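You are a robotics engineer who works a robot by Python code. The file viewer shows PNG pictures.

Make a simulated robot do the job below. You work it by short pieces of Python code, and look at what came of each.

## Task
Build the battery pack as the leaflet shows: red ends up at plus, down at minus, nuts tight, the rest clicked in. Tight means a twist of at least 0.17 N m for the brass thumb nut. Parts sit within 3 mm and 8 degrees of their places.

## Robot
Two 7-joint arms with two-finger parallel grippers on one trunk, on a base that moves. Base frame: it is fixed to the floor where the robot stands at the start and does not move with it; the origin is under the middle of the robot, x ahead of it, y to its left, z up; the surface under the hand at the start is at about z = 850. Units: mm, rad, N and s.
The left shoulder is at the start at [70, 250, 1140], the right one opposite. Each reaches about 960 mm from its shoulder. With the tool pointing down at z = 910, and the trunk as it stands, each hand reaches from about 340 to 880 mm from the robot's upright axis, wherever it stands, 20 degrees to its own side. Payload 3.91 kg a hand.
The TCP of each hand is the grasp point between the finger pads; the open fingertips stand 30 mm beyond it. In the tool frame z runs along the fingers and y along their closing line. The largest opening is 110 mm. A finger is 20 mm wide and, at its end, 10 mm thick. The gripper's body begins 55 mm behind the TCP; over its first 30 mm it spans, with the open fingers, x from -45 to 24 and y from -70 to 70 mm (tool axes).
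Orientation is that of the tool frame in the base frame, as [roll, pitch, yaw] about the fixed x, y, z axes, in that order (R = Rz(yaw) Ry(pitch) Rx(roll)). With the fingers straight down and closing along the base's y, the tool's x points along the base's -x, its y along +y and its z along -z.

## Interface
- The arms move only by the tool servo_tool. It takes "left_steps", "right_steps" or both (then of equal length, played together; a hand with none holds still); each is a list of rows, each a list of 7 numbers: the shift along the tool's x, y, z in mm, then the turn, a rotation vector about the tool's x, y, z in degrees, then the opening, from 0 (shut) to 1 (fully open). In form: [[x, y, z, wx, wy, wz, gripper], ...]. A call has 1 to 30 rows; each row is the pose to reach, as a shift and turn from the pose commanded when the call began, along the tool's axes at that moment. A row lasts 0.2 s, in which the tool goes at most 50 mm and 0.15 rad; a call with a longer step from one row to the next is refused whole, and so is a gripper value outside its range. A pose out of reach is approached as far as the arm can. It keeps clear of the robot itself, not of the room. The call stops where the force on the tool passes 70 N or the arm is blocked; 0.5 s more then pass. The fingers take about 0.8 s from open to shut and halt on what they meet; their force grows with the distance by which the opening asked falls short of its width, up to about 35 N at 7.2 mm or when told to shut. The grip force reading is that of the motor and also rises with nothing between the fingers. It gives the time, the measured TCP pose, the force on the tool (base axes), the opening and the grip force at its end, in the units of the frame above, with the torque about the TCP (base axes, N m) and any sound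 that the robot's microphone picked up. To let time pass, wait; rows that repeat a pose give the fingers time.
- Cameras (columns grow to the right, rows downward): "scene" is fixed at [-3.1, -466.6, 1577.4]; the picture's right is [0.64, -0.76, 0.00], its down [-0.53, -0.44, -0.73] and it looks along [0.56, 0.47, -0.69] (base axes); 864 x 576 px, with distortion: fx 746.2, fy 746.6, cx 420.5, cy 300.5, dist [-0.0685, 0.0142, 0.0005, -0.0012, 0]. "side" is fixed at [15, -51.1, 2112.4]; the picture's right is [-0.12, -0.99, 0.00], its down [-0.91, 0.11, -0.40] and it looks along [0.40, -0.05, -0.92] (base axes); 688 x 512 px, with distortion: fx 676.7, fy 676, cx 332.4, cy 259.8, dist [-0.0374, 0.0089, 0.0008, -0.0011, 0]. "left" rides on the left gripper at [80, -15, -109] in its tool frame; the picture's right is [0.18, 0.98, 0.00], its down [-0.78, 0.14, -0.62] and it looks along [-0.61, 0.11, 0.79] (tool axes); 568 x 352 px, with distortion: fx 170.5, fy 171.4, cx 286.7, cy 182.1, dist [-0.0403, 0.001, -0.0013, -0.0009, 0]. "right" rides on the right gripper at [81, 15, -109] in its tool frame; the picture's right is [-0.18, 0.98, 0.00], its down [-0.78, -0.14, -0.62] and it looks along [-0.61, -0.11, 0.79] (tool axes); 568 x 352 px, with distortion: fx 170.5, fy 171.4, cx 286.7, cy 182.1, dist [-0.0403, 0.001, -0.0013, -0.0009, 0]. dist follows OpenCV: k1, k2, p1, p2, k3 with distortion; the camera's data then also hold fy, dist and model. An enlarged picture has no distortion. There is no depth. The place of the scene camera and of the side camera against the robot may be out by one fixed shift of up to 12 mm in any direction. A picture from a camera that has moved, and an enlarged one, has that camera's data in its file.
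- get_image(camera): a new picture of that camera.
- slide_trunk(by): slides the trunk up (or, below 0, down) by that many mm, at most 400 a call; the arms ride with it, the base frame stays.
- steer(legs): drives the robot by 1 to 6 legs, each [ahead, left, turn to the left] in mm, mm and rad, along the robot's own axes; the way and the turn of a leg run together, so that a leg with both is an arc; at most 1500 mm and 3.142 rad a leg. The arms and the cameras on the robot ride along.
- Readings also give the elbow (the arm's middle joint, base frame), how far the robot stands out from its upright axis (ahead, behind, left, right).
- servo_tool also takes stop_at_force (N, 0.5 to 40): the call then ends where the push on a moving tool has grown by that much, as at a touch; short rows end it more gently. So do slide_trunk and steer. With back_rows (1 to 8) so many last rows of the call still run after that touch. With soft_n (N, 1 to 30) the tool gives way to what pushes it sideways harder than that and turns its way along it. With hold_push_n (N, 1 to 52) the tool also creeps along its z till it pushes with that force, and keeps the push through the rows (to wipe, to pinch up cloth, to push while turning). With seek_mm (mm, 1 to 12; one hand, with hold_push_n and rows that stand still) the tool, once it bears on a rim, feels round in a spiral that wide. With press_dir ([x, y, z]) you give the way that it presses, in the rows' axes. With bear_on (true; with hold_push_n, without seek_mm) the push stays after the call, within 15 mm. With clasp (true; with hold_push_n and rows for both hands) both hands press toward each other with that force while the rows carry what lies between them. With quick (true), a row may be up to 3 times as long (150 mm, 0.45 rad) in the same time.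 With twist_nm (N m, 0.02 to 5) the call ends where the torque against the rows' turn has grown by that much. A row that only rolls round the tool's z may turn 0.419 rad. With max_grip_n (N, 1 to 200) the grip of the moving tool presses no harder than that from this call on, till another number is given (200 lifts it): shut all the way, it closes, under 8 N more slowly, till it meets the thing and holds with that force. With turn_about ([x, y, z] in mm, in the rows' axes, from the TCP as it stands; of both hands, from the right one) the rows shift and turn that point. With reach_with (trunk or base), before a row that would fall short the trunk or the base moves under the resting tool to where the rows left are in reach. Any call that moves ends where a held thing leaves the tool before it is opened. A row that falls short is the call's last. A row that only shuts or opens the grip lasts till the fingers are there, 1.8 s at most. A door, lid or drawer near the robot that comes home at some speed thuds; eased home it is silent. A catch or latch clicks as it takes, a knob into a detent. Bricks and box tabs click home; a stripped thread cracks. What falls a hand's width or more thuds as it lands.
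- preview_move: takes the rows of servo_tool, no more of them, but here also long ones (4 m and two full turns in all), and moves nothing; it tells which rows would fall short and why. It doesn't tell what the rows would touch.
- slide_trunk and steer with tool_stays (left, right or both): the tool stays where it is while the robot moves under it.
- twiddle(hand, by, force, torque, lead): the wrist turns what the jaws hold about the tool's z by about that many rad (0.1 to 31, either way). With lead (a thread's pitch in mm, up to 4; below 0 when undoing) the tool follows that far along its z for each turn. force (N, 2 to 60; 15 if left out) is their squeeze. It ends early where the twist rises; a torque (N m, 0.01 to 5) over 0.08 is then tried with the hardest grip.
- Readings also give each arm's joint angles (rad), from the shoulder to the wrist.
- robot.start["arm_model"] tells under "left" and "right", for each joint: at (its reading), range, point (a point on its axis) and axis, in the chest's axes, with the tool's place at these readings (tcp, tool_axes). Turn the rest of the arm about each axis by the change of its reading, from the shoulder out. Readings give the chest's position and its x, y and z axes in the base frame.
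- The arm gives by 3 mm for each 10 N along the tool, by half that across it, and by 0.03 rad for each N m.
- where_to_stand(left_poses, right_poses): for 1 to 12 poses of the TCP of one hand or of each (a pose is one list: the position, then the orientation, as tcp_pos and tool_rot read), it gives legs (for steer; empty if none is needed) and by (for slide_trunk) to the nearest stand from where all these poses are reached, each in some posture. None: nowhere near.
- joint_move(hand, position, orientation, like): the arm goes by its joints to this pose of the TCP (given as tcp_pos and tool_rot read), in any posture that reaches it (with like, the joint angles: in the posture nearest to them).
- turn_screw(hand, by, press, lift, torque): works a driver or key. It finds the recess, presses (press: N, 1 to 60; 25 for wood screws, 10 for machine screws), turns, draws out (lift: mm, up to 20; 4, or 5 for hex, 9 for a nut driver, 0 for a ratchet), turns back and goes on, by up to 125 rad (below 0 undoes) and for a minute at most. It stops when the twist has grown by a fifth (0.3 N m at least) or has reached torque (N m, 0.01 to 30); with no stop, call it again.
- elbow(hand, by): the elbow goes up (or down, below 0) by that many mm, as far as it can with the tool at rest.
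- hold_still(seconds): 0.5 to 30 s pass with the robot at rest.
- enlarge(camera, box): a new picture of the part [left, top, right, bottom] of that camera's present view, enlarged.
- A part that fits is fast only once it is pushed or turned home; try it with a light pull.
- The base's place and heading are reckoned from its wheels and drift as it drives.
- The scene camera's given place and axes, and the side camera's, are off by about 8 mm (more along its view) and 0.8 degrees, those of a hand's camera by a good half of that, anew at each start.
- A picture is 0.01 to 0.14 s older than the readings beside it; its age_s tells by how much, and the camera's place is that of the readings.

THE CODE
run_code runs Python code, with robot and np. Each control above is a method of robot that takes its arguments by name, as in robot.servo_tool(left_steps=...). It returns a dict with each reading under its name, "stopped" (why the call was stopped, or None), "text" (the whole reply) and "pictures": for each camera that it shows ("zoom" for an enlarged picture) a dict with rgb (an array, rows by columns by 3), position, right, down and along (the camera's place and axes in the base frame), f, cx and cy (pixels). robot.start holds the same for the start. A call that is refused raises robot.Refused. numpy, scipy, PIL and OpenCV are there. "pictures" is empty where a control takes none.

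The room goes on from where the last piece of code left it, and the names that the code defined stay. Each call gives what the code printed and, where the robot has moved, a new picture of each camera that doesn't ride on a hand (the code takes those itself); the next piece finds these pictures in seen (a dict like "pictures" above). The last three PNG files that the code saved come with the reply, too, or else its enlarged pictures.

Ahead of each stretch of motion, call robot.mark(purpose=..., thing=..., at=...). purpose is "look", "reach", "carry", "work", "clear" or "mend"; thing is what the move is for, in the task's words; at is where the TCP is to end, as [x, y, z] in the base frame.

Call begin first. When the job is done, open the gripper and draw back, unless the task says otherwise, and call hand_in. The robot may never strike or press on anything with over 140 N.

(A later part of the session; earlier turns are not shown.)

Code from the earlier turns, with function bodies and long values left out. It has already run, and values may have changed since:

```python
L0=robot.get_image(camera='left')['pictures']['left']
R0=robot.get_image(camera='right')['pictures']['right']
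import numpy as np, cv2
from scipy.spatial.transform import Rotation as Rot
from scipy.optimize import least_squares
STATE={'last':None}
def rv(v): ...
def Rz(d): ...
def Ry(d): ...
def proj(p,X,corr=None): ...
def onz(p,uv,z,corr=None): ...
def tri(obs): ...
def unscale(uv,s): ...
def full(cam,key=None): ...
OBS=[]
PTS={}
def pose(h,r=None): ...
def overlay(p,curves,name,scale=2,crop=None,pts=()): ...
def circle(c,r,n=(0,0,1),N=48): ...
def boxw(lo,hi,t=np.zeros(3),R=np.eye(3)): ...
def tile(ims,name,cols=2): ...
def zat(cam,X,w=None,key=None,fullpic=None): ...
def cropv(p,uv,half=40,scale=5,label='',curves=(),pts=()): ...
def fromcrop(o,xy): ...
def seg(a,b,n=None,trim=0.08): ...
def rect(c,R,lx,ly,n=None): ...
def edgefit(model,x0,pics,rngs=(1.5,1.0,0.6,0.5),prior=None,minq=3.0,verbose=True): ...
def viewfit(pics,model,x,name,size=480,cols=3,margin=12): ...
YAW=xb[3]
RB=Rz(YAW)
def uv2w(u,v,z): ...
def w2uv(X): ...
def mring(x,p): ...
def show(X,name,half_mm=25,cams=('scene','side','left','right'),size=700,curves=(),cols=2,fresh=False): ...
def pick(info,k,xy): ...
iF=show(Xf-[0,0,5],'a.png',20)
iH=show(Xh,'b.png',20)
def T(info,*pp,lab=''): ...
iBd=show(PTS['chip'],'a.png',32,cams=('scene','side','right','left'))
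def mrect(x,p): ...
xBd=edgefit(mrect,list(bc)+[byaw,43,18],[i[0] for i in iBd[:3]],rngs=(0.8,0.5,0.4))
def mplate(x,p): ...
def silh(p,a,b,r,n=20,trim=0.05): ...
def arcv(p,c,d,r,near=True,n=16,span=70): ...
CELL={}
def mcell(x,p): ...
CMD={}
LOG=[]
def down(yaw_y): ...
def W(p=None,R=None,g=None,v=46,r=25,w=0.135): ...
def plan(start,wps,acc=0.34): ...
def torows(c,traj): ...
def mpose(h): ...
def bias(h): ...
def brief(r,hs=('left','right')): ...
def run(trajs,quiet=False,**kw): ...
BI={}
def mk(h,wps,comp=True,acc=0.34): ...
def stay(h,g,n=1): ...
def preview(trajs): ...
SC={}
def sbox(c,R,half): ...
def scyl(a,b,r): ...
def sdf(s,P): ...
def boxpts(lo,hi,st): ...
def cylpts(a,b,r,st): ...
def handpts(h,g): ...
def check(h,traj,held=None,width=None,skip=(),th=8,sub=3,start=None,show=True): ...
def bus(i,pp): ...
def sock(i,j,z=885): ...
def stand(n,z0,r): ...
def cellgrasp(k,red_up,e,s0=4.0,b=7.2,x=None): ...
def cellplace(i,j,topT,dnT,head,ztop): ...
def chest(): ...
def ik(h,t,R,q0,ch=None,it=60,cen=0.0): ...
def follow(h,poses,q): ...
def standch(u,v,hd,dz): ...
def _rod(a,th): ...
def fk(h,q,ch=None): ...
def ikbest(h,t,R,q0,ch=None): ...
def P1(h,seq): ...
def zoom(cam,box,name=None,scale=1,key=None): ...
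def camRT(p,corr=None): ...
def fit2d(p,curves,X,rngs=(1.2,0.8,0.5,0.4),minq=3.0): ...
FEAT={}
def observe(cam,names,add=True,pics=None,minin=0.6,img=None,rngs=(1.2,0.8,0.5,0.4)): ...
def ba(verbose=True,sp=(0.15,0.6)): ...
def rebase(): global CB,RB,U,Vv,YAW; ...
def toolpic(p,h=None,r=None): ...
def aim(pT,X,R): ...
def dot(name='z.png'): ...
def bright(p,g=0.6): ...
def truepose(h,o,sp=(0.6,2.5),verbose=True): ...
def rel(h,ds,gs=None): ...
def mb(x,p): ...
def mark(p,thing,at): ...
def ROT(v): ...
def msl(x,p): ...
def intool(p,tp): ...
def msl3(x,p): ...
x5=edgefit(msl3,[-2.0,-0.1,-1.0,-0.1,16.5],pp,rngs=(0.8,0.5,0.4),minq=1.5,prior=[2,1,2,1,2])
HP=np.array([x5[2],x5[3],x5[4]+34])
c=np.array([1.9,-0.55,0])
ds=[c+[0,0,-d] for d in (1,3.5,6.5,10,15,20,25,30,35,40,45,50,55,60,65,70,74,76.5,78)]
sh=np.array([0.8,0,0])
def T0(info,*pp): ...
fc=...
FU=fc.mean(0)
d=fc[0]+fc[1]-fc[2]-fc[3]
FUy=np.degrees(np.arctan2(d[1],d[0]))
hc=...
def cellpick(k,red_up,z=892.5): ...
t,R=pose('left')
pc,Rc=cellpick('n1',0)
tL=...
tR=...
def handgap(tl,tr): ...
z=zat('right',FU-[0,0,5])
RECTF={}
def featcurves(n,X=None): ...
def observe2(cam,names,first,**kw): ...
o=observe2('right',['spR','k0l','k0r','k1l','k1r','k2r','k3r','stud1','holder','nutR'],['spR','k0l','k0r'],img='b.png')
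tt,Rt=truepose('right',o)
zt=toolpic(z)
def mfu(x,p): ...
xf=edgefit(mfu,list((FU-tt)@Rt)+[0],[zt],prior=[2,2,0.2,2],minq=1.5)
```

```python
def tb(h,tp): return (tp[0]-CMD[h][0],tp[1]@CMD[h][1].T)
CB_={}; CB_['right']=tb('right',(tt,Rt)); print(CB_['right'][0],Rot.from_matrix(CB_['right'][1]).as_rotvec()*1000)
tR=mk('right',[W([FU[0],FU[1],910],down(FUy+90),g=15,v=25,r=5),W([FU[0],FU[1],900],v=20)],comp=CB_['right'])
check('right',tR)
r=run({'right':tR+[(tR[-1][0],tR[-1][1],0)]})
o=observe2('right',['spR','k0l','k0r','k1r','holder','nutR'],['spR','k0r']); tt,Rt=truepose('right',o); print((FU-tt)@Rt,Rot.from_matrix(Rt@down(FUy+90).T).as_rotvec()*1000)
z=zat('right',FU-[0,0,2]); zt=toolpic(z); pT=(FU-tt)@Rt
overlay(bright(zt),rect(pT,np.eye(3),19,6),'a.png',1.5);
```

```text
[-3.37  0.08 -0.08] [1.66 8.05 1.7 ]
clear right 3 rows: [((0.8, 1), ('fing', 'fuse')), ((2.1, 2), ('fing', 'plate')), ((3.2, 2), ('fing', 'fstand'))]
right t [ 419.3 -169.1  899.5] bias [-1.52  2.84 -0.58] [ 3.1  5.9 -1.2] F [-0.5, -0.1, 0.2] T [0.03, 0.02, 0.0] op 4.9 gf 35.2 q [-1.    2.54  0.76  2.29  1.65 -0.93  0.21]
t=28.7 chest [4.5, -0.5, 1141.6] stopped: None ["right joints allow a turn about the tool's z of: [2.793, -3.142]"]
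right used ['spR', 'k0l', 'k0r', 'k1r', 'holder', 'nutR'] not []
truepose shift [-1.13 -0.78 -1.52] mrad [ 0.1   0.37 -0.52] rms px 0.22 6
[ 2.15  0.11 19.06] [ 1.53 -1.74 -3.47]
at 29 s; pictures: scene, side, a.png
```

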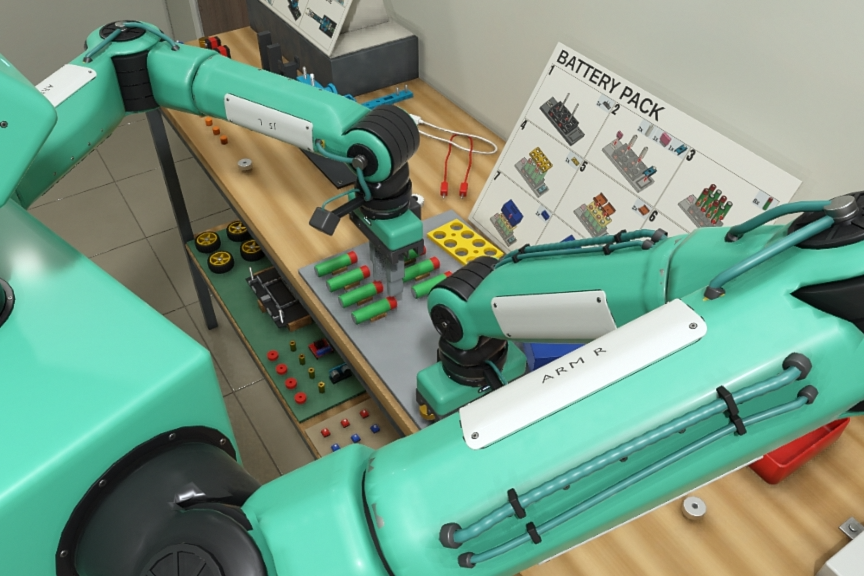

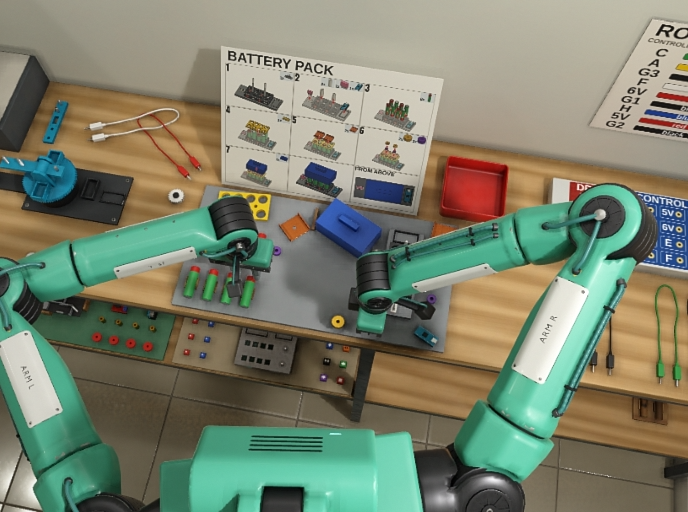

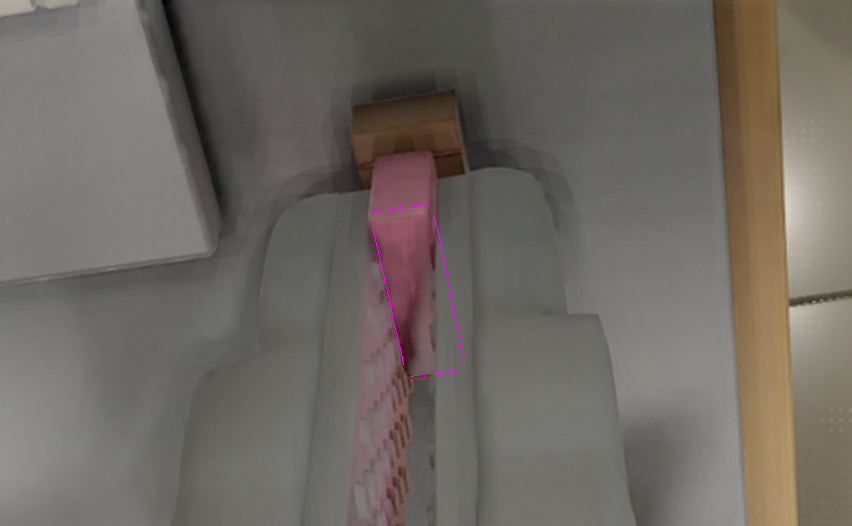

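```python
FLp=full('left'); t,R=pose('right')
cv=boxw((-45,-62,-115),(26,62,-55),tt,Rt)
a=overlay(bright(FLp),cv,None,1.4)
zs=zat('scene',tt+[0,0,90],200); b=overlay(bright(zs),cv,None,0.9)
zs=zat('side',tt+[0,0,90],150); c=overlay(bright(zs),cv,None,1)
tile([a,b,c],'a.png')
```

```text
at 29 s; pictures: a.png
```

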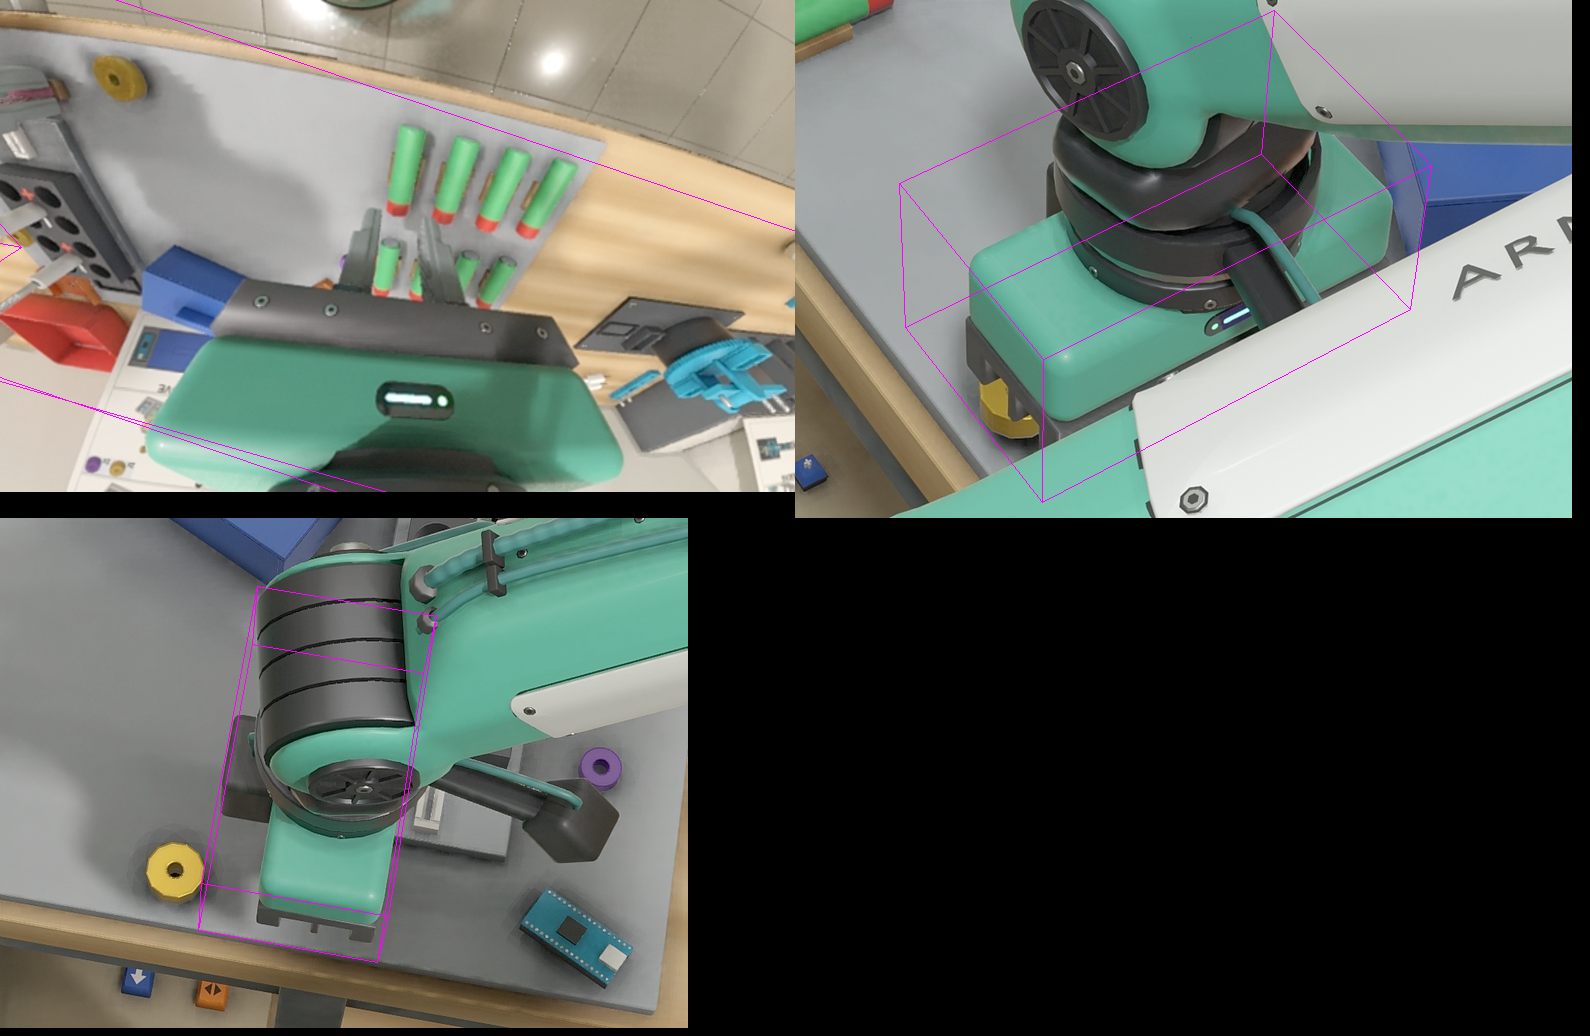

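```python
CB_['right']=tb('right',(tt,Rt)); print(CB_['right'][0])
HP=np.array([2.0,0.1,38.5]); held=boxpts((-7.5,-3,19),(11.5,3,38.5),2); SC.pop('fuse')
Rp=down(YAW+90); Hc=PTS['holder'].copy(); tg=aim(HP,Hc+[0,0,5],Rp)
tR=mk('right',[W(tt+[0,0,32],v=25,r=12),W(tg+[0,0,12],Rp,r=10),W(tg,v=12)],comp=CB_['right'])
check('right',tR,held,6)
mark('carry','fuse',tg-[0,0,11.5])
r=run({'right':tR})
o=observe2('right',['spR','k0l','k0r','k1r','k1l','nutL','nutR','holder'],['nutL','spR'],img='b.png'); tt,Rt=truepose('right',o); print(w2uv(tt+Rt@HP),w2uv(Hc),Rot.from_matrix(Rt@Rp.T).as_rotvec()*1000)
z=zat('right',Hc+[0,0,8]); zt=toolpic(z)
a=overlay(bright(zt),boxw((-7.5,-2.9,19.1),(11.5,3.1,31.1))+rect((Hc-tt)@Rt,Rt.T@RB,24,10.7),None,1.4)
zs=zat('side',Hc+[0,0,10]); b=overlay(bright(zs),boxw((-7.5,-2.9,19.1),(11.5,3.1,31.1),tt,Rt),None,2,crop=(220,130,470,380))
zl=zat('left',Hc+[0,0,10]); c=overlay(bright(zl),boxw((-7.5,-2.9,19.1),(11.5,3.1,31.1),tt,Rt),None,1.4)
tile([a,b,c],'a.png')
```

```text
[-2.65  2.06 -2.1 ]
clear right 16 rows: [((-2.7, 0), ('held', 'fstand')), ((4.1, 0), ('held', 'mat')), ((5.7, 0), ('fing', 'fstand')), ((5.9, 0), ('fing', 'plate')), ((6.8, 15), ('held', 'holder'))]
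right t [ 445.5 -220.5  921.1] bias [-0.52  0.82  0.9 ] [ 0.1  5.2 -1. ] F [0.1, -0.1, -0.1] T [-0.01, 0.02, -0.02] op 5.1 gf 35.0 q [-0.89  2.44  0.67  2.24  1.74 -0.96  1.57]
t=32.4 chest [4.8, -0.9, 1139.5] stopped: None ["right joints allow a turn about the tool's z of: [1.396, -4.538]"]
right used ['spR', 'nutL'] not ['k0l', 'k0r', 'k1l', 'holder']
truepose shift [ 1.14  0.3  -0.56] mrad [ 0.53 -0.48  0.05] rms px 0.08 2
[-72.58   0.12 882.04] [-76.07   0.06 874.61] [-2.56 -1.57  0.78]
at 32 s; pictures: scene, side, b.png, a.png
```

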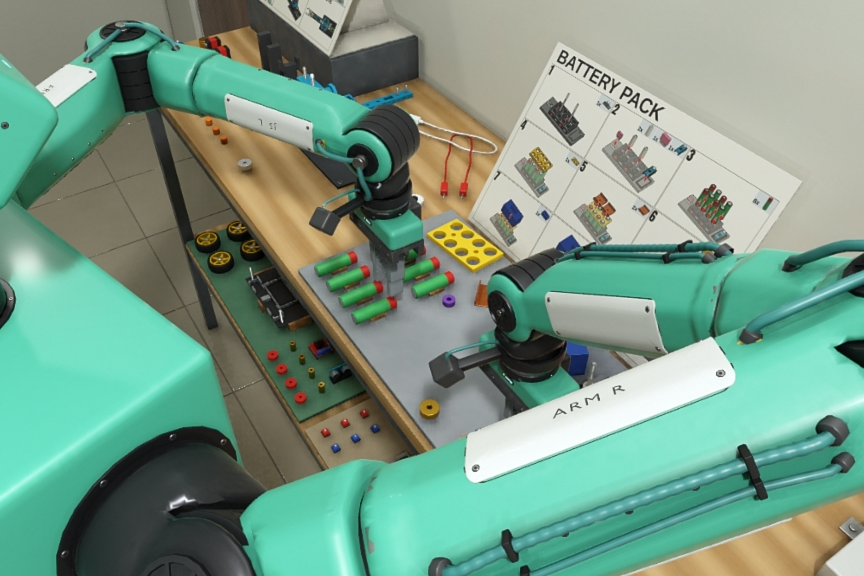

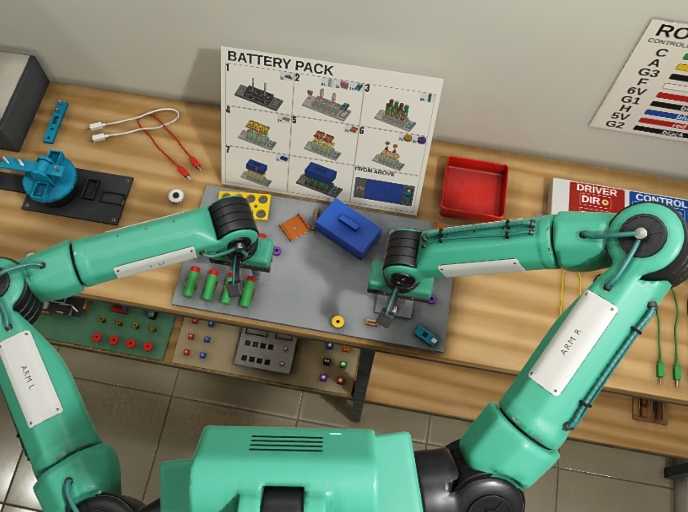

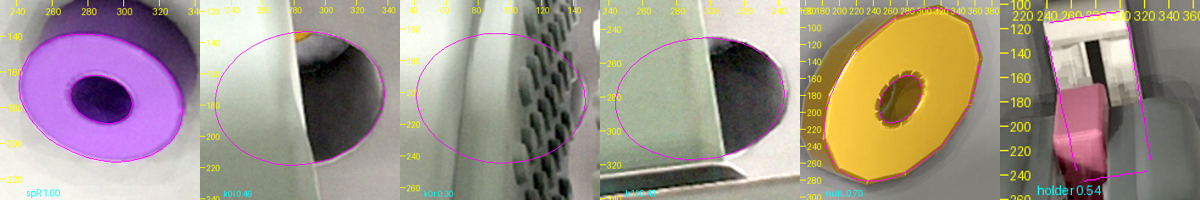

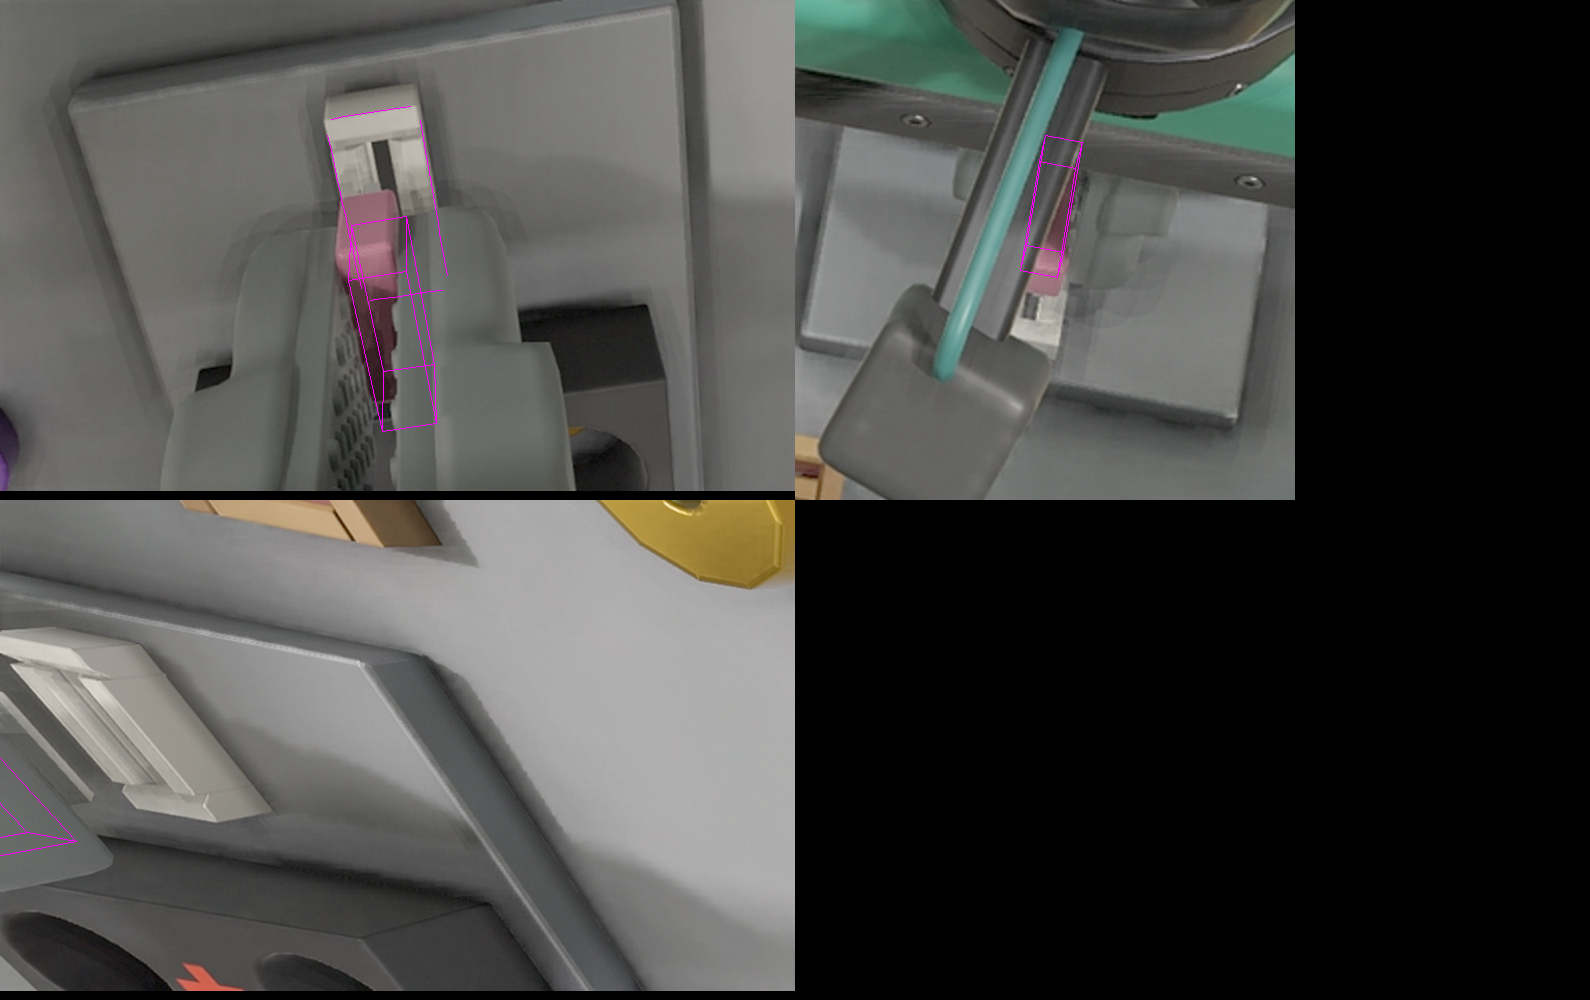

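```python
a=cropv(zt,(265,215),90,5,'right'); b=cropv(zs,(346,255),45,10,'side'); print(a.info,b.info)
tile([a,b],'a.png')
```

```text
{'o': (175, 125, 5)} {'o': (301, 210, 10)}
at 32 s; pictures: a.png
```

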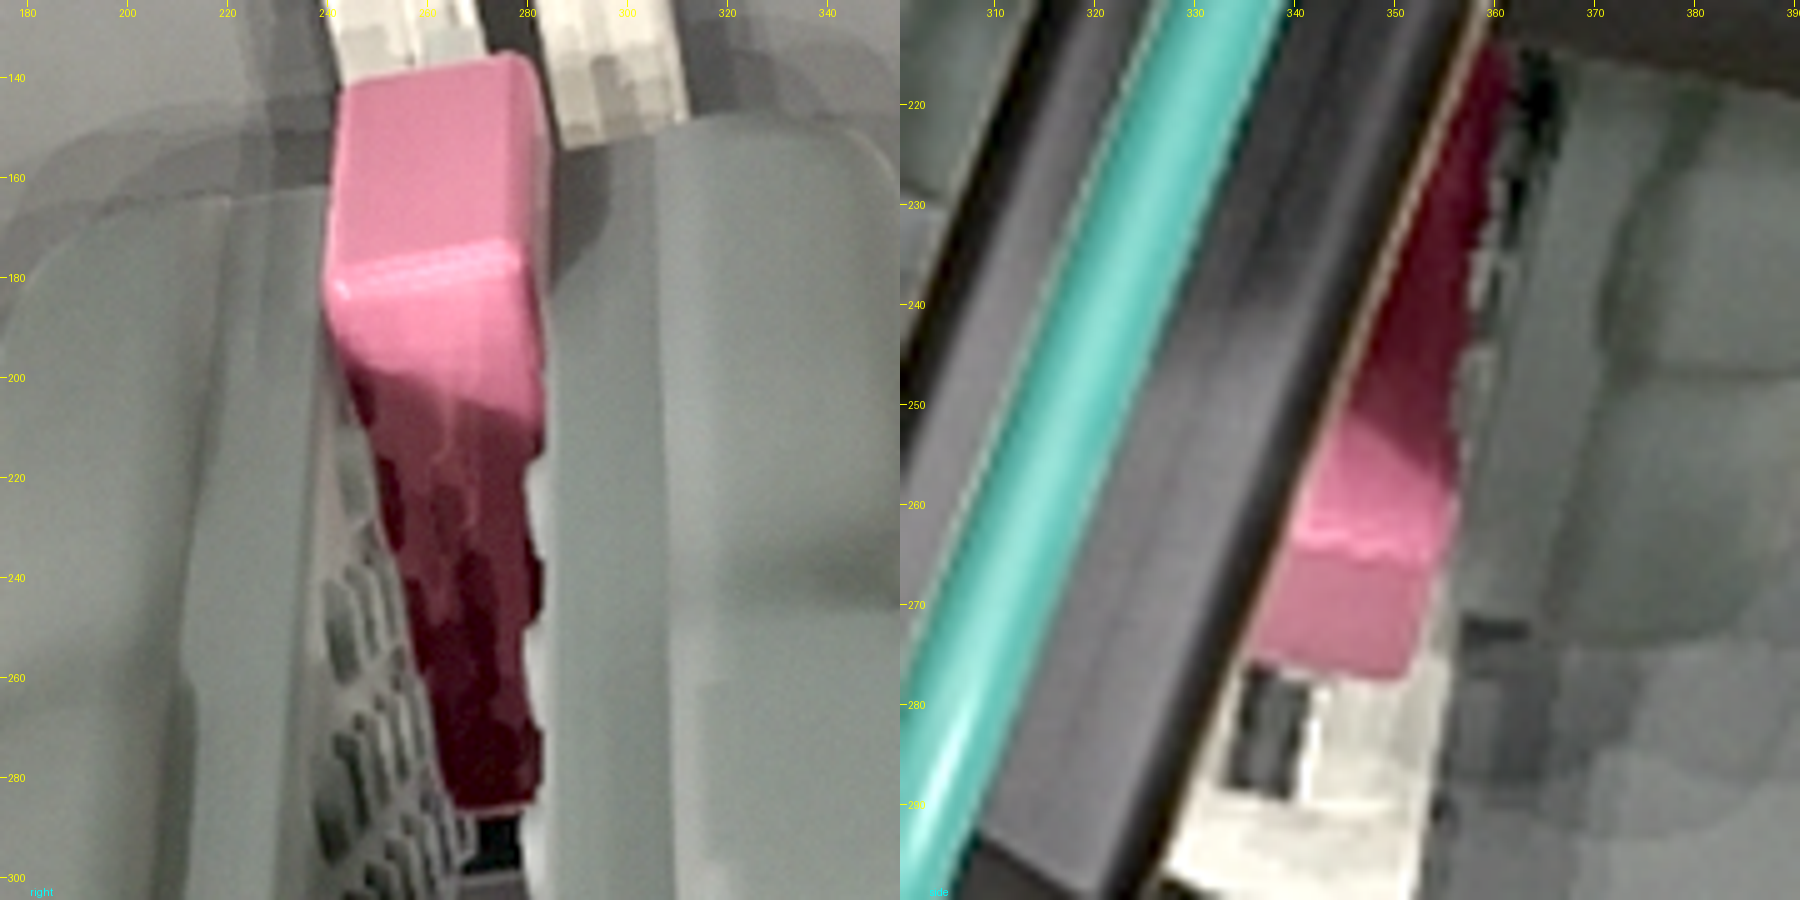

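```python
def mfuse(x,p):
    R=Ry(x[3]); c=np.array(x[:3]); P=lambda a,b,d:c+R@[a*9.5,b*3,d*12]
    if p['cam']=='side': return [seg(P(1,-1,1),P(1,1,1),8,0.2),seg(P(1,-1,0),P(1,-1,1),8,0.2)]
    return [seg(P(.98,-1,.99),P(.98,1,.99),12,0.15),seg(P(1,-.96,0),P(1,-.96,1),12,0.15),seg(P(-.97,-1,0.02),P(-.97,0,0.02),10,0.2),seg(P(-1,-.96,0.02),P(1,-.96,.02),20,0.1),seg(P(1,.96,0),P(1,.96,1),8,0.15)]
zst=intool(zs,(tt,Rt))
for z0 in (19.1,21,23):
    def f(x):
        R=Ry(x[3]); c=np.array(x[:3]); P=lambda a,b,d:c+R@[a*9.45,b*2.95,d*11.9]
        o1=(175,125,5); o2=(301,210,10)
        return np.concatenate([proj(zt,P(1,-1,1))-fromcrop(o1,(340,83)),proj(zt,P(1,1,1))-fromcrop(o1,(530,48)),(proj(zt,P(1,-1,0))-fromcrop(o1,(321,292)))*[1,.5],(proj(zt,P(1,1,0))-fromcrop(o1,(523,252)))*[1,.5],proj(zt,P(-1,-1,0))-fromcrop(o1,(446,819)),
          (proj(zst,P(1,-1,1))-fromcrop(o2,(510,686)))*1.5,(proj(zst,P(1,-1,0))-fromcrop(o2,(548,560)))*[1,.7],[(x[2]-z0)/0.02]])
    s=least_squares(f,[5,-0.5,z0,0]); x=s.x; print(x,'cost',round(s.cost,2),'blade',x[:3]+Ry(x[3])@[0,0,19.4],w2uv(tt+Rt@(x[:3]+Ry(x[3])@[0,0,19.4])),s.fun)
print(fromcrop((175,125,5),(690,120)),proj(zt,np.array([[10,2.55+4.2,30],[10,2.55+1,30],[10,-2.55-1,30]])))
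dot()
```

```text
[ 5.35 -0.7  19.1   1.6 ] cost 3.91 blade [ 5.89 -0.7  38.49] [-76.47  -0.69 882.03] [-1.29 -0.36 -0.13  0.4  -0.05 -0.73  1.24  0.03  0.23  1.42 -0.03  1.22 -0.45  0.06  0.05]
[ 4.39 -0.91 21.    1.65] cost 2.37 blade [ 4.95 -0.91 40.39] [-75.53  -0.9  880.14] [-0.92 -0.13 -0.3   0.72  0.39 -0.87  1.08 -0.07  0.3  -0.36  0.86  0.22  0.15 -0.42 -0.02]
[ 3.39 -1.12 23.    1.7 ] cost 7.25 blade [ 3.96 -1.12 42.39] [-74.54  -1.11 878.14] [-0.54  0.09 -0.47  1.02  0.85 -1.03  0.91 -0.17  0.37 -2.21  1.78 -0.82  0.77 -0.91 -0.08]
[312.6 148.6] [[316.05 163.12]
 [294.99 166.4 ]
 [248.59 173.64]]
at 32 s; pictures: z.png
```

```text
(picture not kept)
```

```python
g=robot.get_image(camera='right'); print([k for k in g if k!='pictures'],g['text'])
MOUNT={}
for h,p in (('left',L0),('right',R0)):
    t,R=pose(h,robot.start); Rc=np.stack([p['right'],p['down'],p['along']],1); u,s,vt=np.linalg.svd(Rc); MOUNT[h]=((p['position']-t)@R,R.T@(u@vt)); print(h,MOUNT[h][0])
def campose(p):
    Rc=np.stack([p['right'],p['down'],p['along']],1); u,s,vt=np.linalg.svd(Rc); R=u@vt@MOUNT[p['cam']][1].T
    return p['position']-R@MOUNT[p['cam']][0],R
for p in (z,dict(g['pictures']['right'],cam='right')):
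    tc,Rc=campose(p); t,R=pose('right'); print(tc,t,tc-t,Rot.from_matrix(Rc@R.T).as_rotvec()*1000,p['age_s'])
seenshots={}
for p,n,uv,s in OBS:
    if p.get('shot'): seenshots.setdefault(p['shot'],[]).append(np.round(campose(p)[0],2))
for k,v in seenshots.items(): print(k,np.unique(np.array(v),axis=0).tolist())
print(LOG[-1]); dot()
```

```text
['stopped', 'text', 'taken'] taken
left [  79.34  -15.58 -108.69]
right [  81.49   15.3  -109.29]
[ 443.08 -220.54  921.17] [ 445.5 -220.5  921.1] [-2.42 -0.04  0.07] [ 0.16 -2.33  1.44] 0.024
[ 443.08 -220.54  921.17] [ 445.5 -220.5  921.1] [-2.42 -0.04  0.07] [ 0.16 -2.33  1.44] 0.024
('left', 2.9) [[467.22, 31.58, 945.22]]
('right', 2.9) [[436.59, -468.86, 1081.06]]
('left', 4.2) [[468.3, 29.85, 911.01]]
('left', 7.6) [[537.79, -251.32, 1014.41]]
('left', 15.0) [[451.6, -41.23, 909.01]]
('left', 18.1) [[486.01, -232.97, 1013.61]]
('right', 27.2) [[417.33, -169.14, 932.33]]
('right', 28.7) [[419.51, -168.53, 901.35]]
('right', 32.4) [[443.08, -220.54, 921.17]]
time: 32.4
left_tcp_pos: [532.0, 55.4, 931.7]
left_tool_rot: [-3.14, 0.0, 2.838]
left_wrist_force: [0.0, -0.2, -0.5]
left_ft_torque: [-0.01, -0.02, -0.01]
left_opening: 26.2
left_grasp_force: 0.1
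left_joint angles: [1.587, 0.473, -1.632, 1.847, -1.576, 1.513, -2.073]
left_elbow: [434.1, 413.6, 1144.2]
right_tcp_pos: [445.5, -220.5, 921.1]
right_tool_rot: [-3.139, 0.002, 2.822]
right_wrist_force: [0.1, -0.1, -0.1]
right_ft_torque: [-0.01, 0.02, -0.02]
right_opening: 5.1
right_grasp_force: 35.0
right_joint angles: [-0.894, 2.436, 0.667, 2.243, 1.744, -0.955, 1.569]
right_elbow: [326.4, -499.1, 1323.3]
right joints allow a turn about the tool's z of: [1.396, -4.538]
trunk travel left (down, up): [-575.0, 365.0]
robot x, y, heading: [1.3, -0.7, -0.002]
stands out: [580.0, 290.0, 480.0, 585.0]
chest position: [4.8, -0.9, 1139.5]
chest axes: [[1.0, 0.0, -0.0039], [0.0, 1.0, 0.0006], [0.0039, -0.0006, 1.0]]
at 32 s; pictures: z.png
```

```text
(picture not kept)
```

```python
src14=r'''
def campose(p):
    Rc=np.stack([p['right'],p['down'],p['along']],1); u,s,vt=np.linalg.svd(Rc); R=u@vt@MOUNT[p['cam']][1].T
    return p['position']-R@MOUNT[p['cam']][0],R
def intool(p,tp):
    t,R=tp; q={k:v for k,v in p.items() if k!='_R0'}; q['position']=(p['position']-t)@R
    for k in('right','down','along'): q[k]=p[k]@R
    return q
def toolpic(p,h=None,r=None): return intool(p,campose(p))
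def inworld(p,tp):
    """hand picture with its camera put at this true tool pose"""
    q=toolpic(p); t,R=tp; q['position']=t+R@q['position']
    for k in('right','down','along'): q[k]=R@q[k]
    return q
def truepose(h,o,sp=(0.8,1.5),verbose=True):
    L=[(toolpic(z),PTS[n],uv) for n,(z,uv,e,ok) in o.items() if ok]
    tc,Rc=campose(next(iter(o.values()))[0]); tr,Rr=pose(h); t=(tc+tr)/2; R=rv(Rot.from_matrix(Rr@Rc.T).as_rotvec()/2)@Rc
    def f(x):
        Rn=rv(x[3:]/1000)@R; return np.concatenate([x/np.repeat(sp,3)]+[(proj(p,(X-t-x[:3])@Rn)-uv)/0.6 for p,X,uv in L])
    s=least_squares(f,np.zeros(6),loss='soft_l1'); tt,Rt=t+s.x[:3],rv(s.x[3:]/1000)@R
    if verbose: print('true',h,tt,'-read',tt-tr,'-cmd',tt-CMD[h][0],np.round(Rot.from_matrix(Rt@CMD[h][1].T).as_rotvec()*1000,1),'rms px %.2f'%(0.6*np.sqrt(np.mean(s.fun[6:]**2)) if L else 0),len(L))
    return tt,Rt
def observe2(cam,names,first,**kw):
    h=cam; fp=full(cam); t,R=campose(fp)
    o=observe(cam,first,add=False,rngs=(2.5,1.5,0.8,0.5,0.4),pics=[zat(cam,PTS[n],fullpic=fp) for n in first],minin=0.55)
    tt,Rt=truepose(h,o,verbose=False) if o else (t,R)
    out={}; ims=[]; zs=[]
    for n in names:
        X=PTS[n]; Xr=t+R@((X-tt)@Rt); Rc,tc=camRT(fp); q=(Xr-tc)@Rc; u,v=proj(fp,Xr)
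        if q[2]<20 or abs(q[0]/q[2])>1.9 or not(8<u<560 and 8<v<344): continue
        z=None
        for c in zs:
            a=np.concatenate([proj(c,k) for k in featcurves(n,Xr)])
            if a.min()>10 and a[:,0].max()<558 and a[:,1].max()<341: z=c; break
        if z is None: z=zat(cam,Xr,fullpic=fp); zs.append(z)
        uv,inl,med=fit2d(z,featcurves(n,Xr),Xr,(0.8,0.5,0.4))
        if uv is None: continue
        ok=inl>=kw.get('minin',0.6); out[n]=(z,uv,onz(z,uv,X[2])-X,ok)
        if ok and kw.get('add',False): OBS.append((z,n,uv,0.35))
        if kw.get('img'):
            e=onz(z,uv,X[2]); cv=[proj(z,c) for c in featcurves(n,e)]; half=int(np.abs(np.concatenate(cv)-uv).max()+10)
            ims.append(cropv(z,uv,half,max(1,round(160/2/half)),n+' %.2f'%inl,curves=cv).resize((160,160)))
    if ims: tile(ims,kw['img'],6)
    if not kw.get('quiet'): print(cam,'used',[n for n in out if out[n][3]],'not',[n for n in out if not out[n][3]])
    return out
'''
open('geo.py','a').write(src14); exec(src14)
tt,Rt=truepose('right',o); zt=toolpic(z); zst=intool(zs,(tt,Rt)); z0=20.6
def f(x):
    R=Ry(x[3]); c=np.array(x[:3]); P=lambda a,b,d:c+R@[a*9.45,b*2.95,d*11.9]
    o1=(175,125,5); o2=(301,210,10)
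    return np.concatenate([proj(zt,P(1,-1,1))-fromcrop(o1,(340,83)),proj(zt,P(1,1,1))-fromcrop(o1,(530,48)),(proj(zt,P(1,-1,0))-fromcrop(o1,(321,292)))*[1,.5],(proj(zt,P(1,1,0))-fromcrop(o1,(523,252)))*[1,.5],proj(zt,P(-1,-1,0))-fromcrop(o1,(446,819)),
      (proj(zst,P(1,-1,1))-fromcrop(o2,(510,686)))*1.5,(proj(zst,P(1,-1,0))-fromcrop(o2,(548,560)))*[1,.7],[(x[2]-z0)/0.3,x[3]/0.7]])
s=least_squares(f,[3,0,z0,0]); x=s.x; HP=x[:3]+Ry(x[3])@[0,0,19.4]; Bw=tt+Rt@HP; print(x,s.cost,w2uv(Bw))
c=Hc-Bw; dz=Bw[2]-867.9; c[2]=0; print(c,dz)
BI['right']=bias('right')[0]
mark('work','fuse',tt+c-[0,0,dz])
ds=[c-[0,0,d] for d in np.r_[1.5,4,np.arange(6,dz+7.6,1.5)]]
r=run({'right':rel('right',ds)},stop_at_force=24); print(w2uv(pose('right')[0]+Rt@HP)); dot()
```

```text
true right [ 444.31 -220.18  920.58] -read [-1.19  0.32 -0.52] -cmd [-1.71  1.14  0.38] [0.1 4.  0.2] rms px 0.06 2
[ 2.5  -0.07 20.6   0.58] 2.997464666641034 [-75.46  -0.79 880.57]
[-0.32  1.    0.  ] 12.674625125870648
right t [ 443.1 -218.   908. ] bias [-2.6   2.32  7.3 ] [-2.7  3.   3. ] F [-1.7, -4.0, 14.4] T [-0.13, 0.09, 0.01] op 5.1 gf 35.1 q [-0.92  2.45  0.66  2.24  1.71 -0.93  1.59]
t=34.9 chest [2.9, -0.7, 1140.3] stopped: None ["right joints allow a turn about the tool's z of: [1.396, -4.538]", 'heard: snap']
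[-77.29   0.9  867.99]
at 35 s; pictures: scene, side, z.png
```

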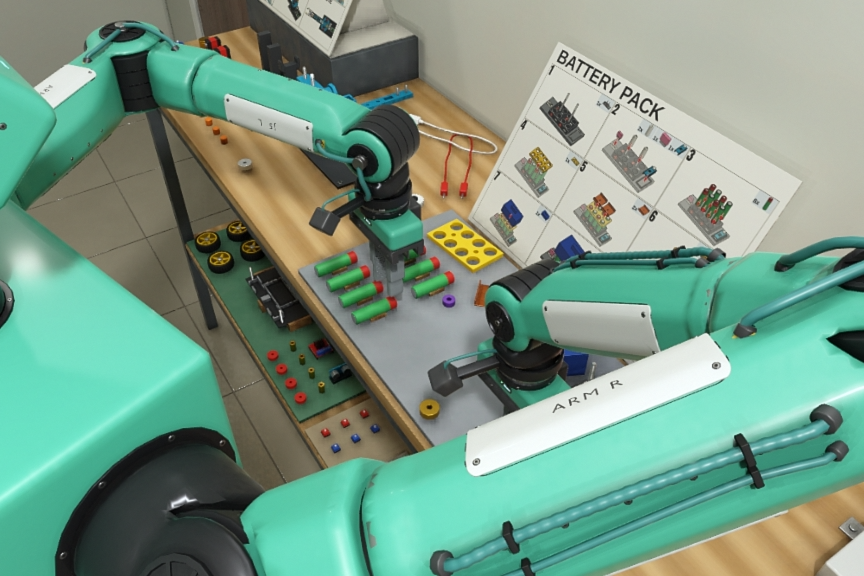

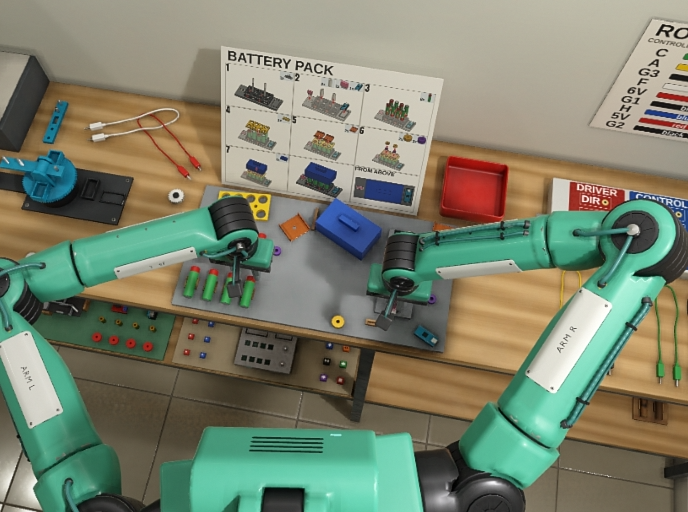

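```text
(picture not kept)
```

```python
r=run({'right':rel('right',[[0,0,4],[0,-0.3,7],[0,-0.3,8.5],[0,-0.3,8.5],[0,-0.3,8.5]])}); dot()
```

```text
right t [ 443.7 -219.   908.6] bias [-2.    1.62 -0.6 ] [1.7 6.8 2. ] F [-3.5, 1.7, -5.1] T [0.06, 0.13, -0.01] op 5.1 gf 35.1 q [-0.92  2.45  0.66  2.24  1.72 -0.93  1.58]
t=36.0 chest [4.1, -0.4, 1140.1] stopped: None ["right joints allow a turn about the tool's z of: [1.396, -4.538]"]
at 36 s; pictures: scene, side, z.png
```

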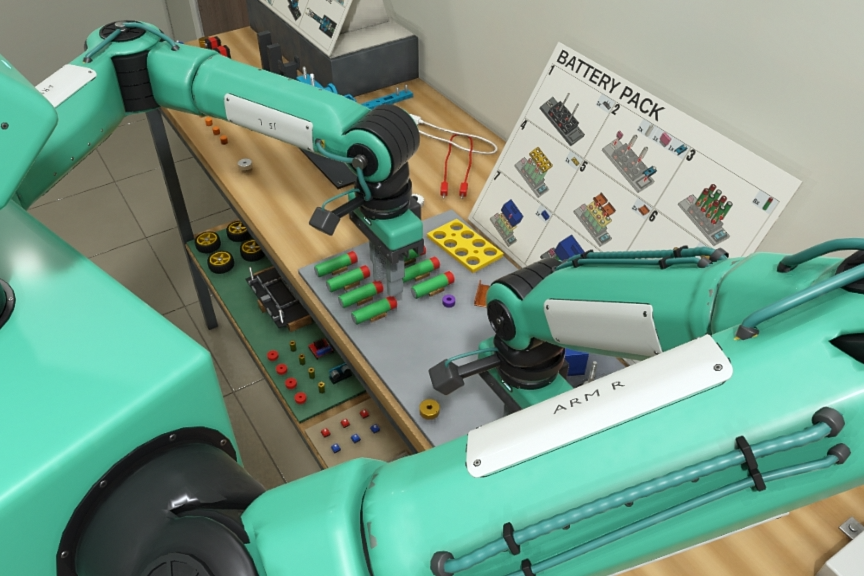

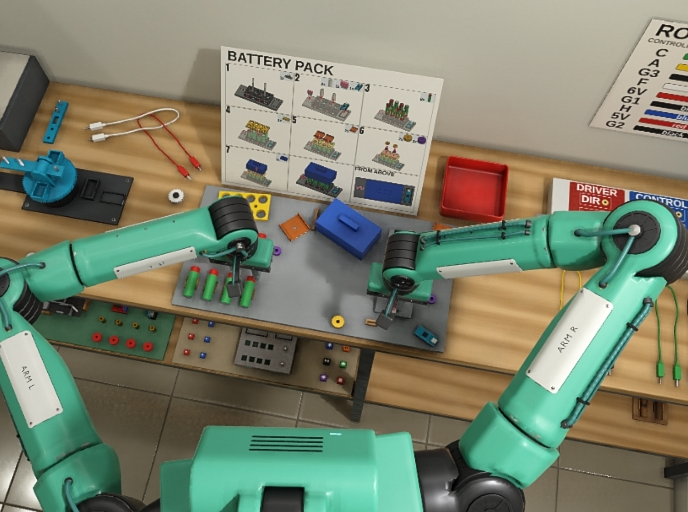

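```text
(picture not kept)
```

```python
xBd=edgefit(mrect,xBd,[i[0] for i in iBd[:3]],rngs=(0.8,0.5,0.4))
PTS['board']=xBd[:3].copy(); RECTF['board']=(xBd[3],xBd[4],xBd[5]); FEAT['board']=(24,)
SC['fuse']=sbox(uv2w(-76,0,880.5),RB,(9.5,3,6.5))
t,R=pose('right'); BD=xBd[:3].copy(); Rb=down(xBd[3]+360)
mark('clear','fuse',t+[0,0,30])
r=run({'right':stay('right',16)},quiet=True)
cb=(np.array([-2.0,1.4,0.2]),ROT([1,5,1]))
tR=mk('right',[W(t+[0,0,32],r=10),W([BD[0]+8,BD[1]+6,938],down(190),g=54,r=20),W([BD[0],BD[1],912],Rb)],comp=cb)
check('right',tR); preview({'right':tR})
mark('reach','circuit board',[BD[0],BD[1],895])
r=run({'right':tR})
o=observe2('right',['board','spR','nutL','k0r','k0l','k1r'],['board'],img='b.png'); tt,Rt=truepose('right',o); print((BD-tt)@Rt)
z=zat('right',BD); overlay(bright(inworld(z,(tt,Rt))),featcurves('board'),'a.png',1.3);
```

```text
fit [ 377.39 -271.79  866.93 -134.27   44.13   17.93] n 201 med px 0.16 inl 1.0
clear right 24 rows: [((4.4, 0), ('fing', 'fuse')), ((7.1, 0), ('fing', 'holder')), ((7.4, 0), ('fing', 'block'))]
preview: every row is in reach
right t [ 376.7 -272.2  913.1] bias [-2.69  0.99  1.3 ] [4.3 0.4 0.7] F [-0.5, 0.1, 0.3] T [-0.01, 0.04, 0.03] op 53.3 gf 0.1 q [-0.88  2.14  0.65  2.44  1.56 -1.1  -1.1 ]
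t=42.3 chest [3.8, -0.7, 1140.5] stopped: None ["right joints allow a turn about the tool's z of: [4.014, -1.92]"]
right used ['board', 'spR', 'k0r', 'k0l', 'k1r'] not ['nutL']
true right [ 376.56 -271.8   913.27] -read [-0.14  0.4   0.17] -cmd [-2.83  1.39  1.47] [3.8 0.3 3. ] rms px 0.31 5
[ 0.52 -0.34 46.34]
at 42 s; pictures: scene, side, b.png, a.png
```

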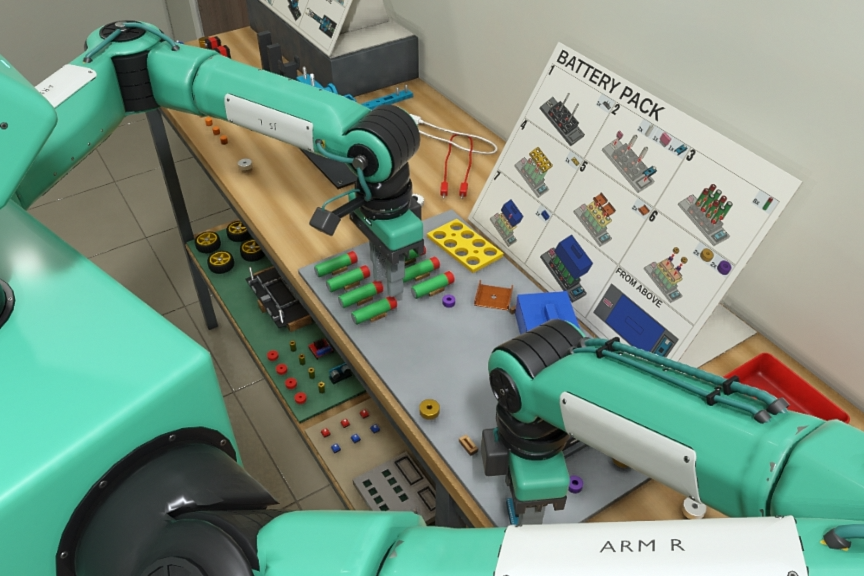

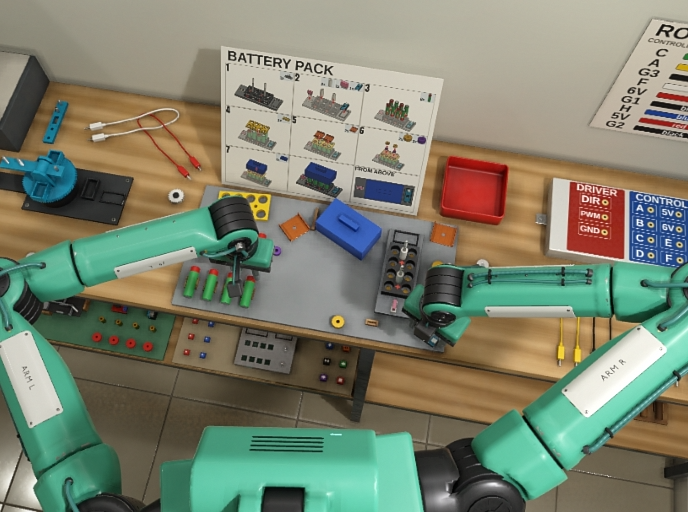

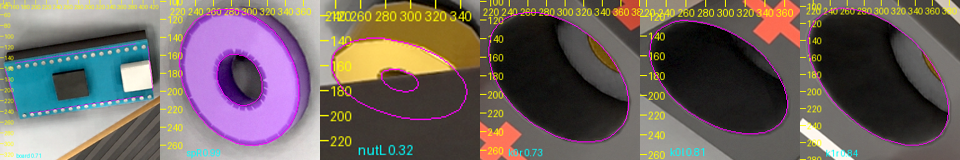

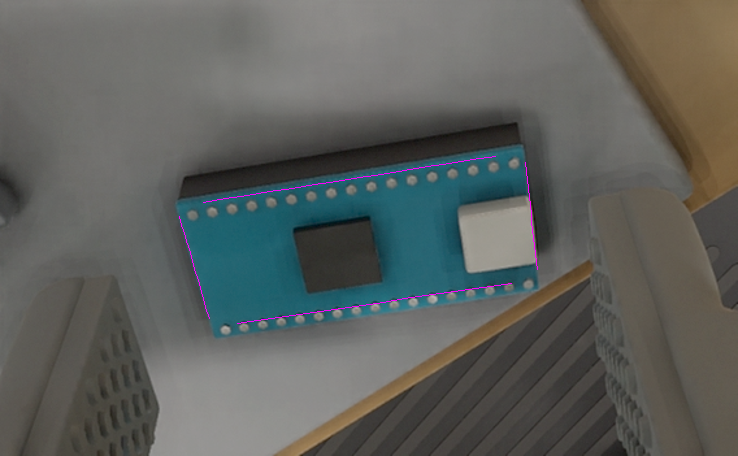

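```python
o.pop('board'); tt,Rt=truepose('right',o)
def mboard(x,p):
    R=Rz(x[3]); c=np.array(x[:3])
    return rect(c,R,x[4],x[5],20)+[circle(c+R@[a*2.54,b*x[6]/2,0.2],0.75,N=12) for a in(-8,-4,0,4,8) for b in(-1,1)]
pp=[i[0] for i in iBd[:3]]+[inworld(z,(tt,Rt))]
xB2=edgefit(mboard,[377.1,-271.9,867.6,-134.27,44.1,20,17],pp,rngs=(0.6,0.5,0.4,0.3))
viewfit(pp[2:],mboard,xB2,'a.png',500,2)
zt=toolpic(z); xk=edgefit(lambda x,p:mboard(list(x[:4])+list(xB2[4:]),p),list((xB2[:3]-tt)@Rt)+[90],[zt],rngs=(0.6,0.4,0.3))
# header's lower edge
print(w2uv(onz(pp[3],unscale((350,151),1.3),860)),Rt.T@(onz(pp[3],unscale((350,151),1.3),860)-xB2[:3]))
```

```text
true right [ 376.57 -271.7   913.29] -read [-0.13  0.5   0.19] -cmd [-2.82  1.49  1.49] [3.6 0.7 2.3] rms px 0.35 4
fit [ 377.27 -271.72  867.5  -134.19   44.22   20.48   16.68] n 654 med px 0.52 inl 0.82
fit [ 0.37 -0.34 46.1  90.04] n 139 med px 0.45 inl 0.86
[-111.59  -75.04  860.  ] [9.73 0.19 7.51]
at 42 s; pictures: a.png
```

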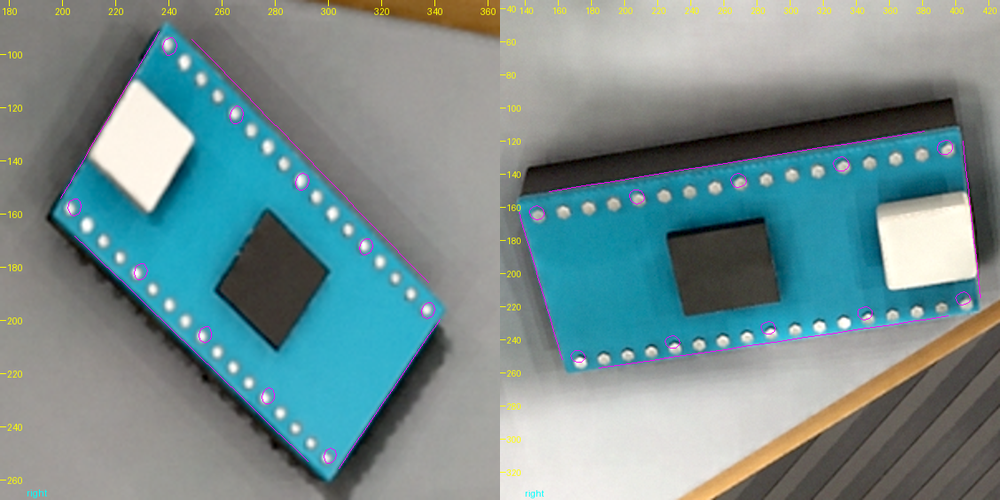

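```python
cb=tb('right',(tt,Rt)); BD=tt+Rt@[0.3,-0.3,46.0]; Rb=down(xB2[3]+360)
tR=mk('right',[W(BD+[0,0,26.6],Rb,g=51,v=14)],comp=cb); check('right',tR)
r=run({'right':tR+[(tR[-1][0],tR[-1][1],0)]})
z=zat('right',BD); zt=toolpic(z)
def mbt(x,p):
    R=Rz(x[3]); c=np.array(x[:3]); e=rect(c,R,44.1,20.0,20)
    return [e[0],e[2]]+[circle(c+R@[a*2.54,b*8.55,-0.2],0.72,N=12) for a in(-6,-4,-2,0,2,4,6) for b in(-1,1)]
xk=edgefit(mbt,[0,0,26.6,90],[zt],rngs=(0.8,0.6,0.4,0.3),minq=2); viewfit([zt],mbt,xk,'a.png',600,1,margin=40)
o=observe2('right',['spR','k0r','k0l','k1r'],['spR']); tt,Rt=truepose('right',o); print((BD-tt)@Rt)
```

```text
clear right 3 rows: [((2.1, 2), ('fing', 'board')), ((2.3, 2), ('fing', 'mat')), ((5.8, 1), ('fing', 'plate'))]
right t [ 377.1 -269.9  894.1] bias [-2.91  3.17  1.7 ] [ 1.1  0.3 -1.4] F [-0.6, -0.5, 0.5] T [-0.01, 0.02, -0.01] op 43.7 gf 34.8 q [-0.92  2.18  0.6   2.42  1.51 -1.04 -1.06]
t=44.2 chest [4.0, -2.1, 1141.5] stopped: None ["right joints allow a turn about the tool's z of: [4.014, -1.92]"]
fit [ 0.61 -0.47 25.07 89.78] n 132 med px 0.6 inl 0.89
right used ['spR', 'k0r', 'k0l', 'k1r'] not []
true right [ 377.17 -270.64  893.37] -read [ 0.07 -0.74 -0.73] -cmd [-2.84  2.42  0.97] [1.  0.5 0.1] rms px 0.40 4
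[ 0.62  0.6  26.08]
at 44 s; pictures: scene, side, a.png
```

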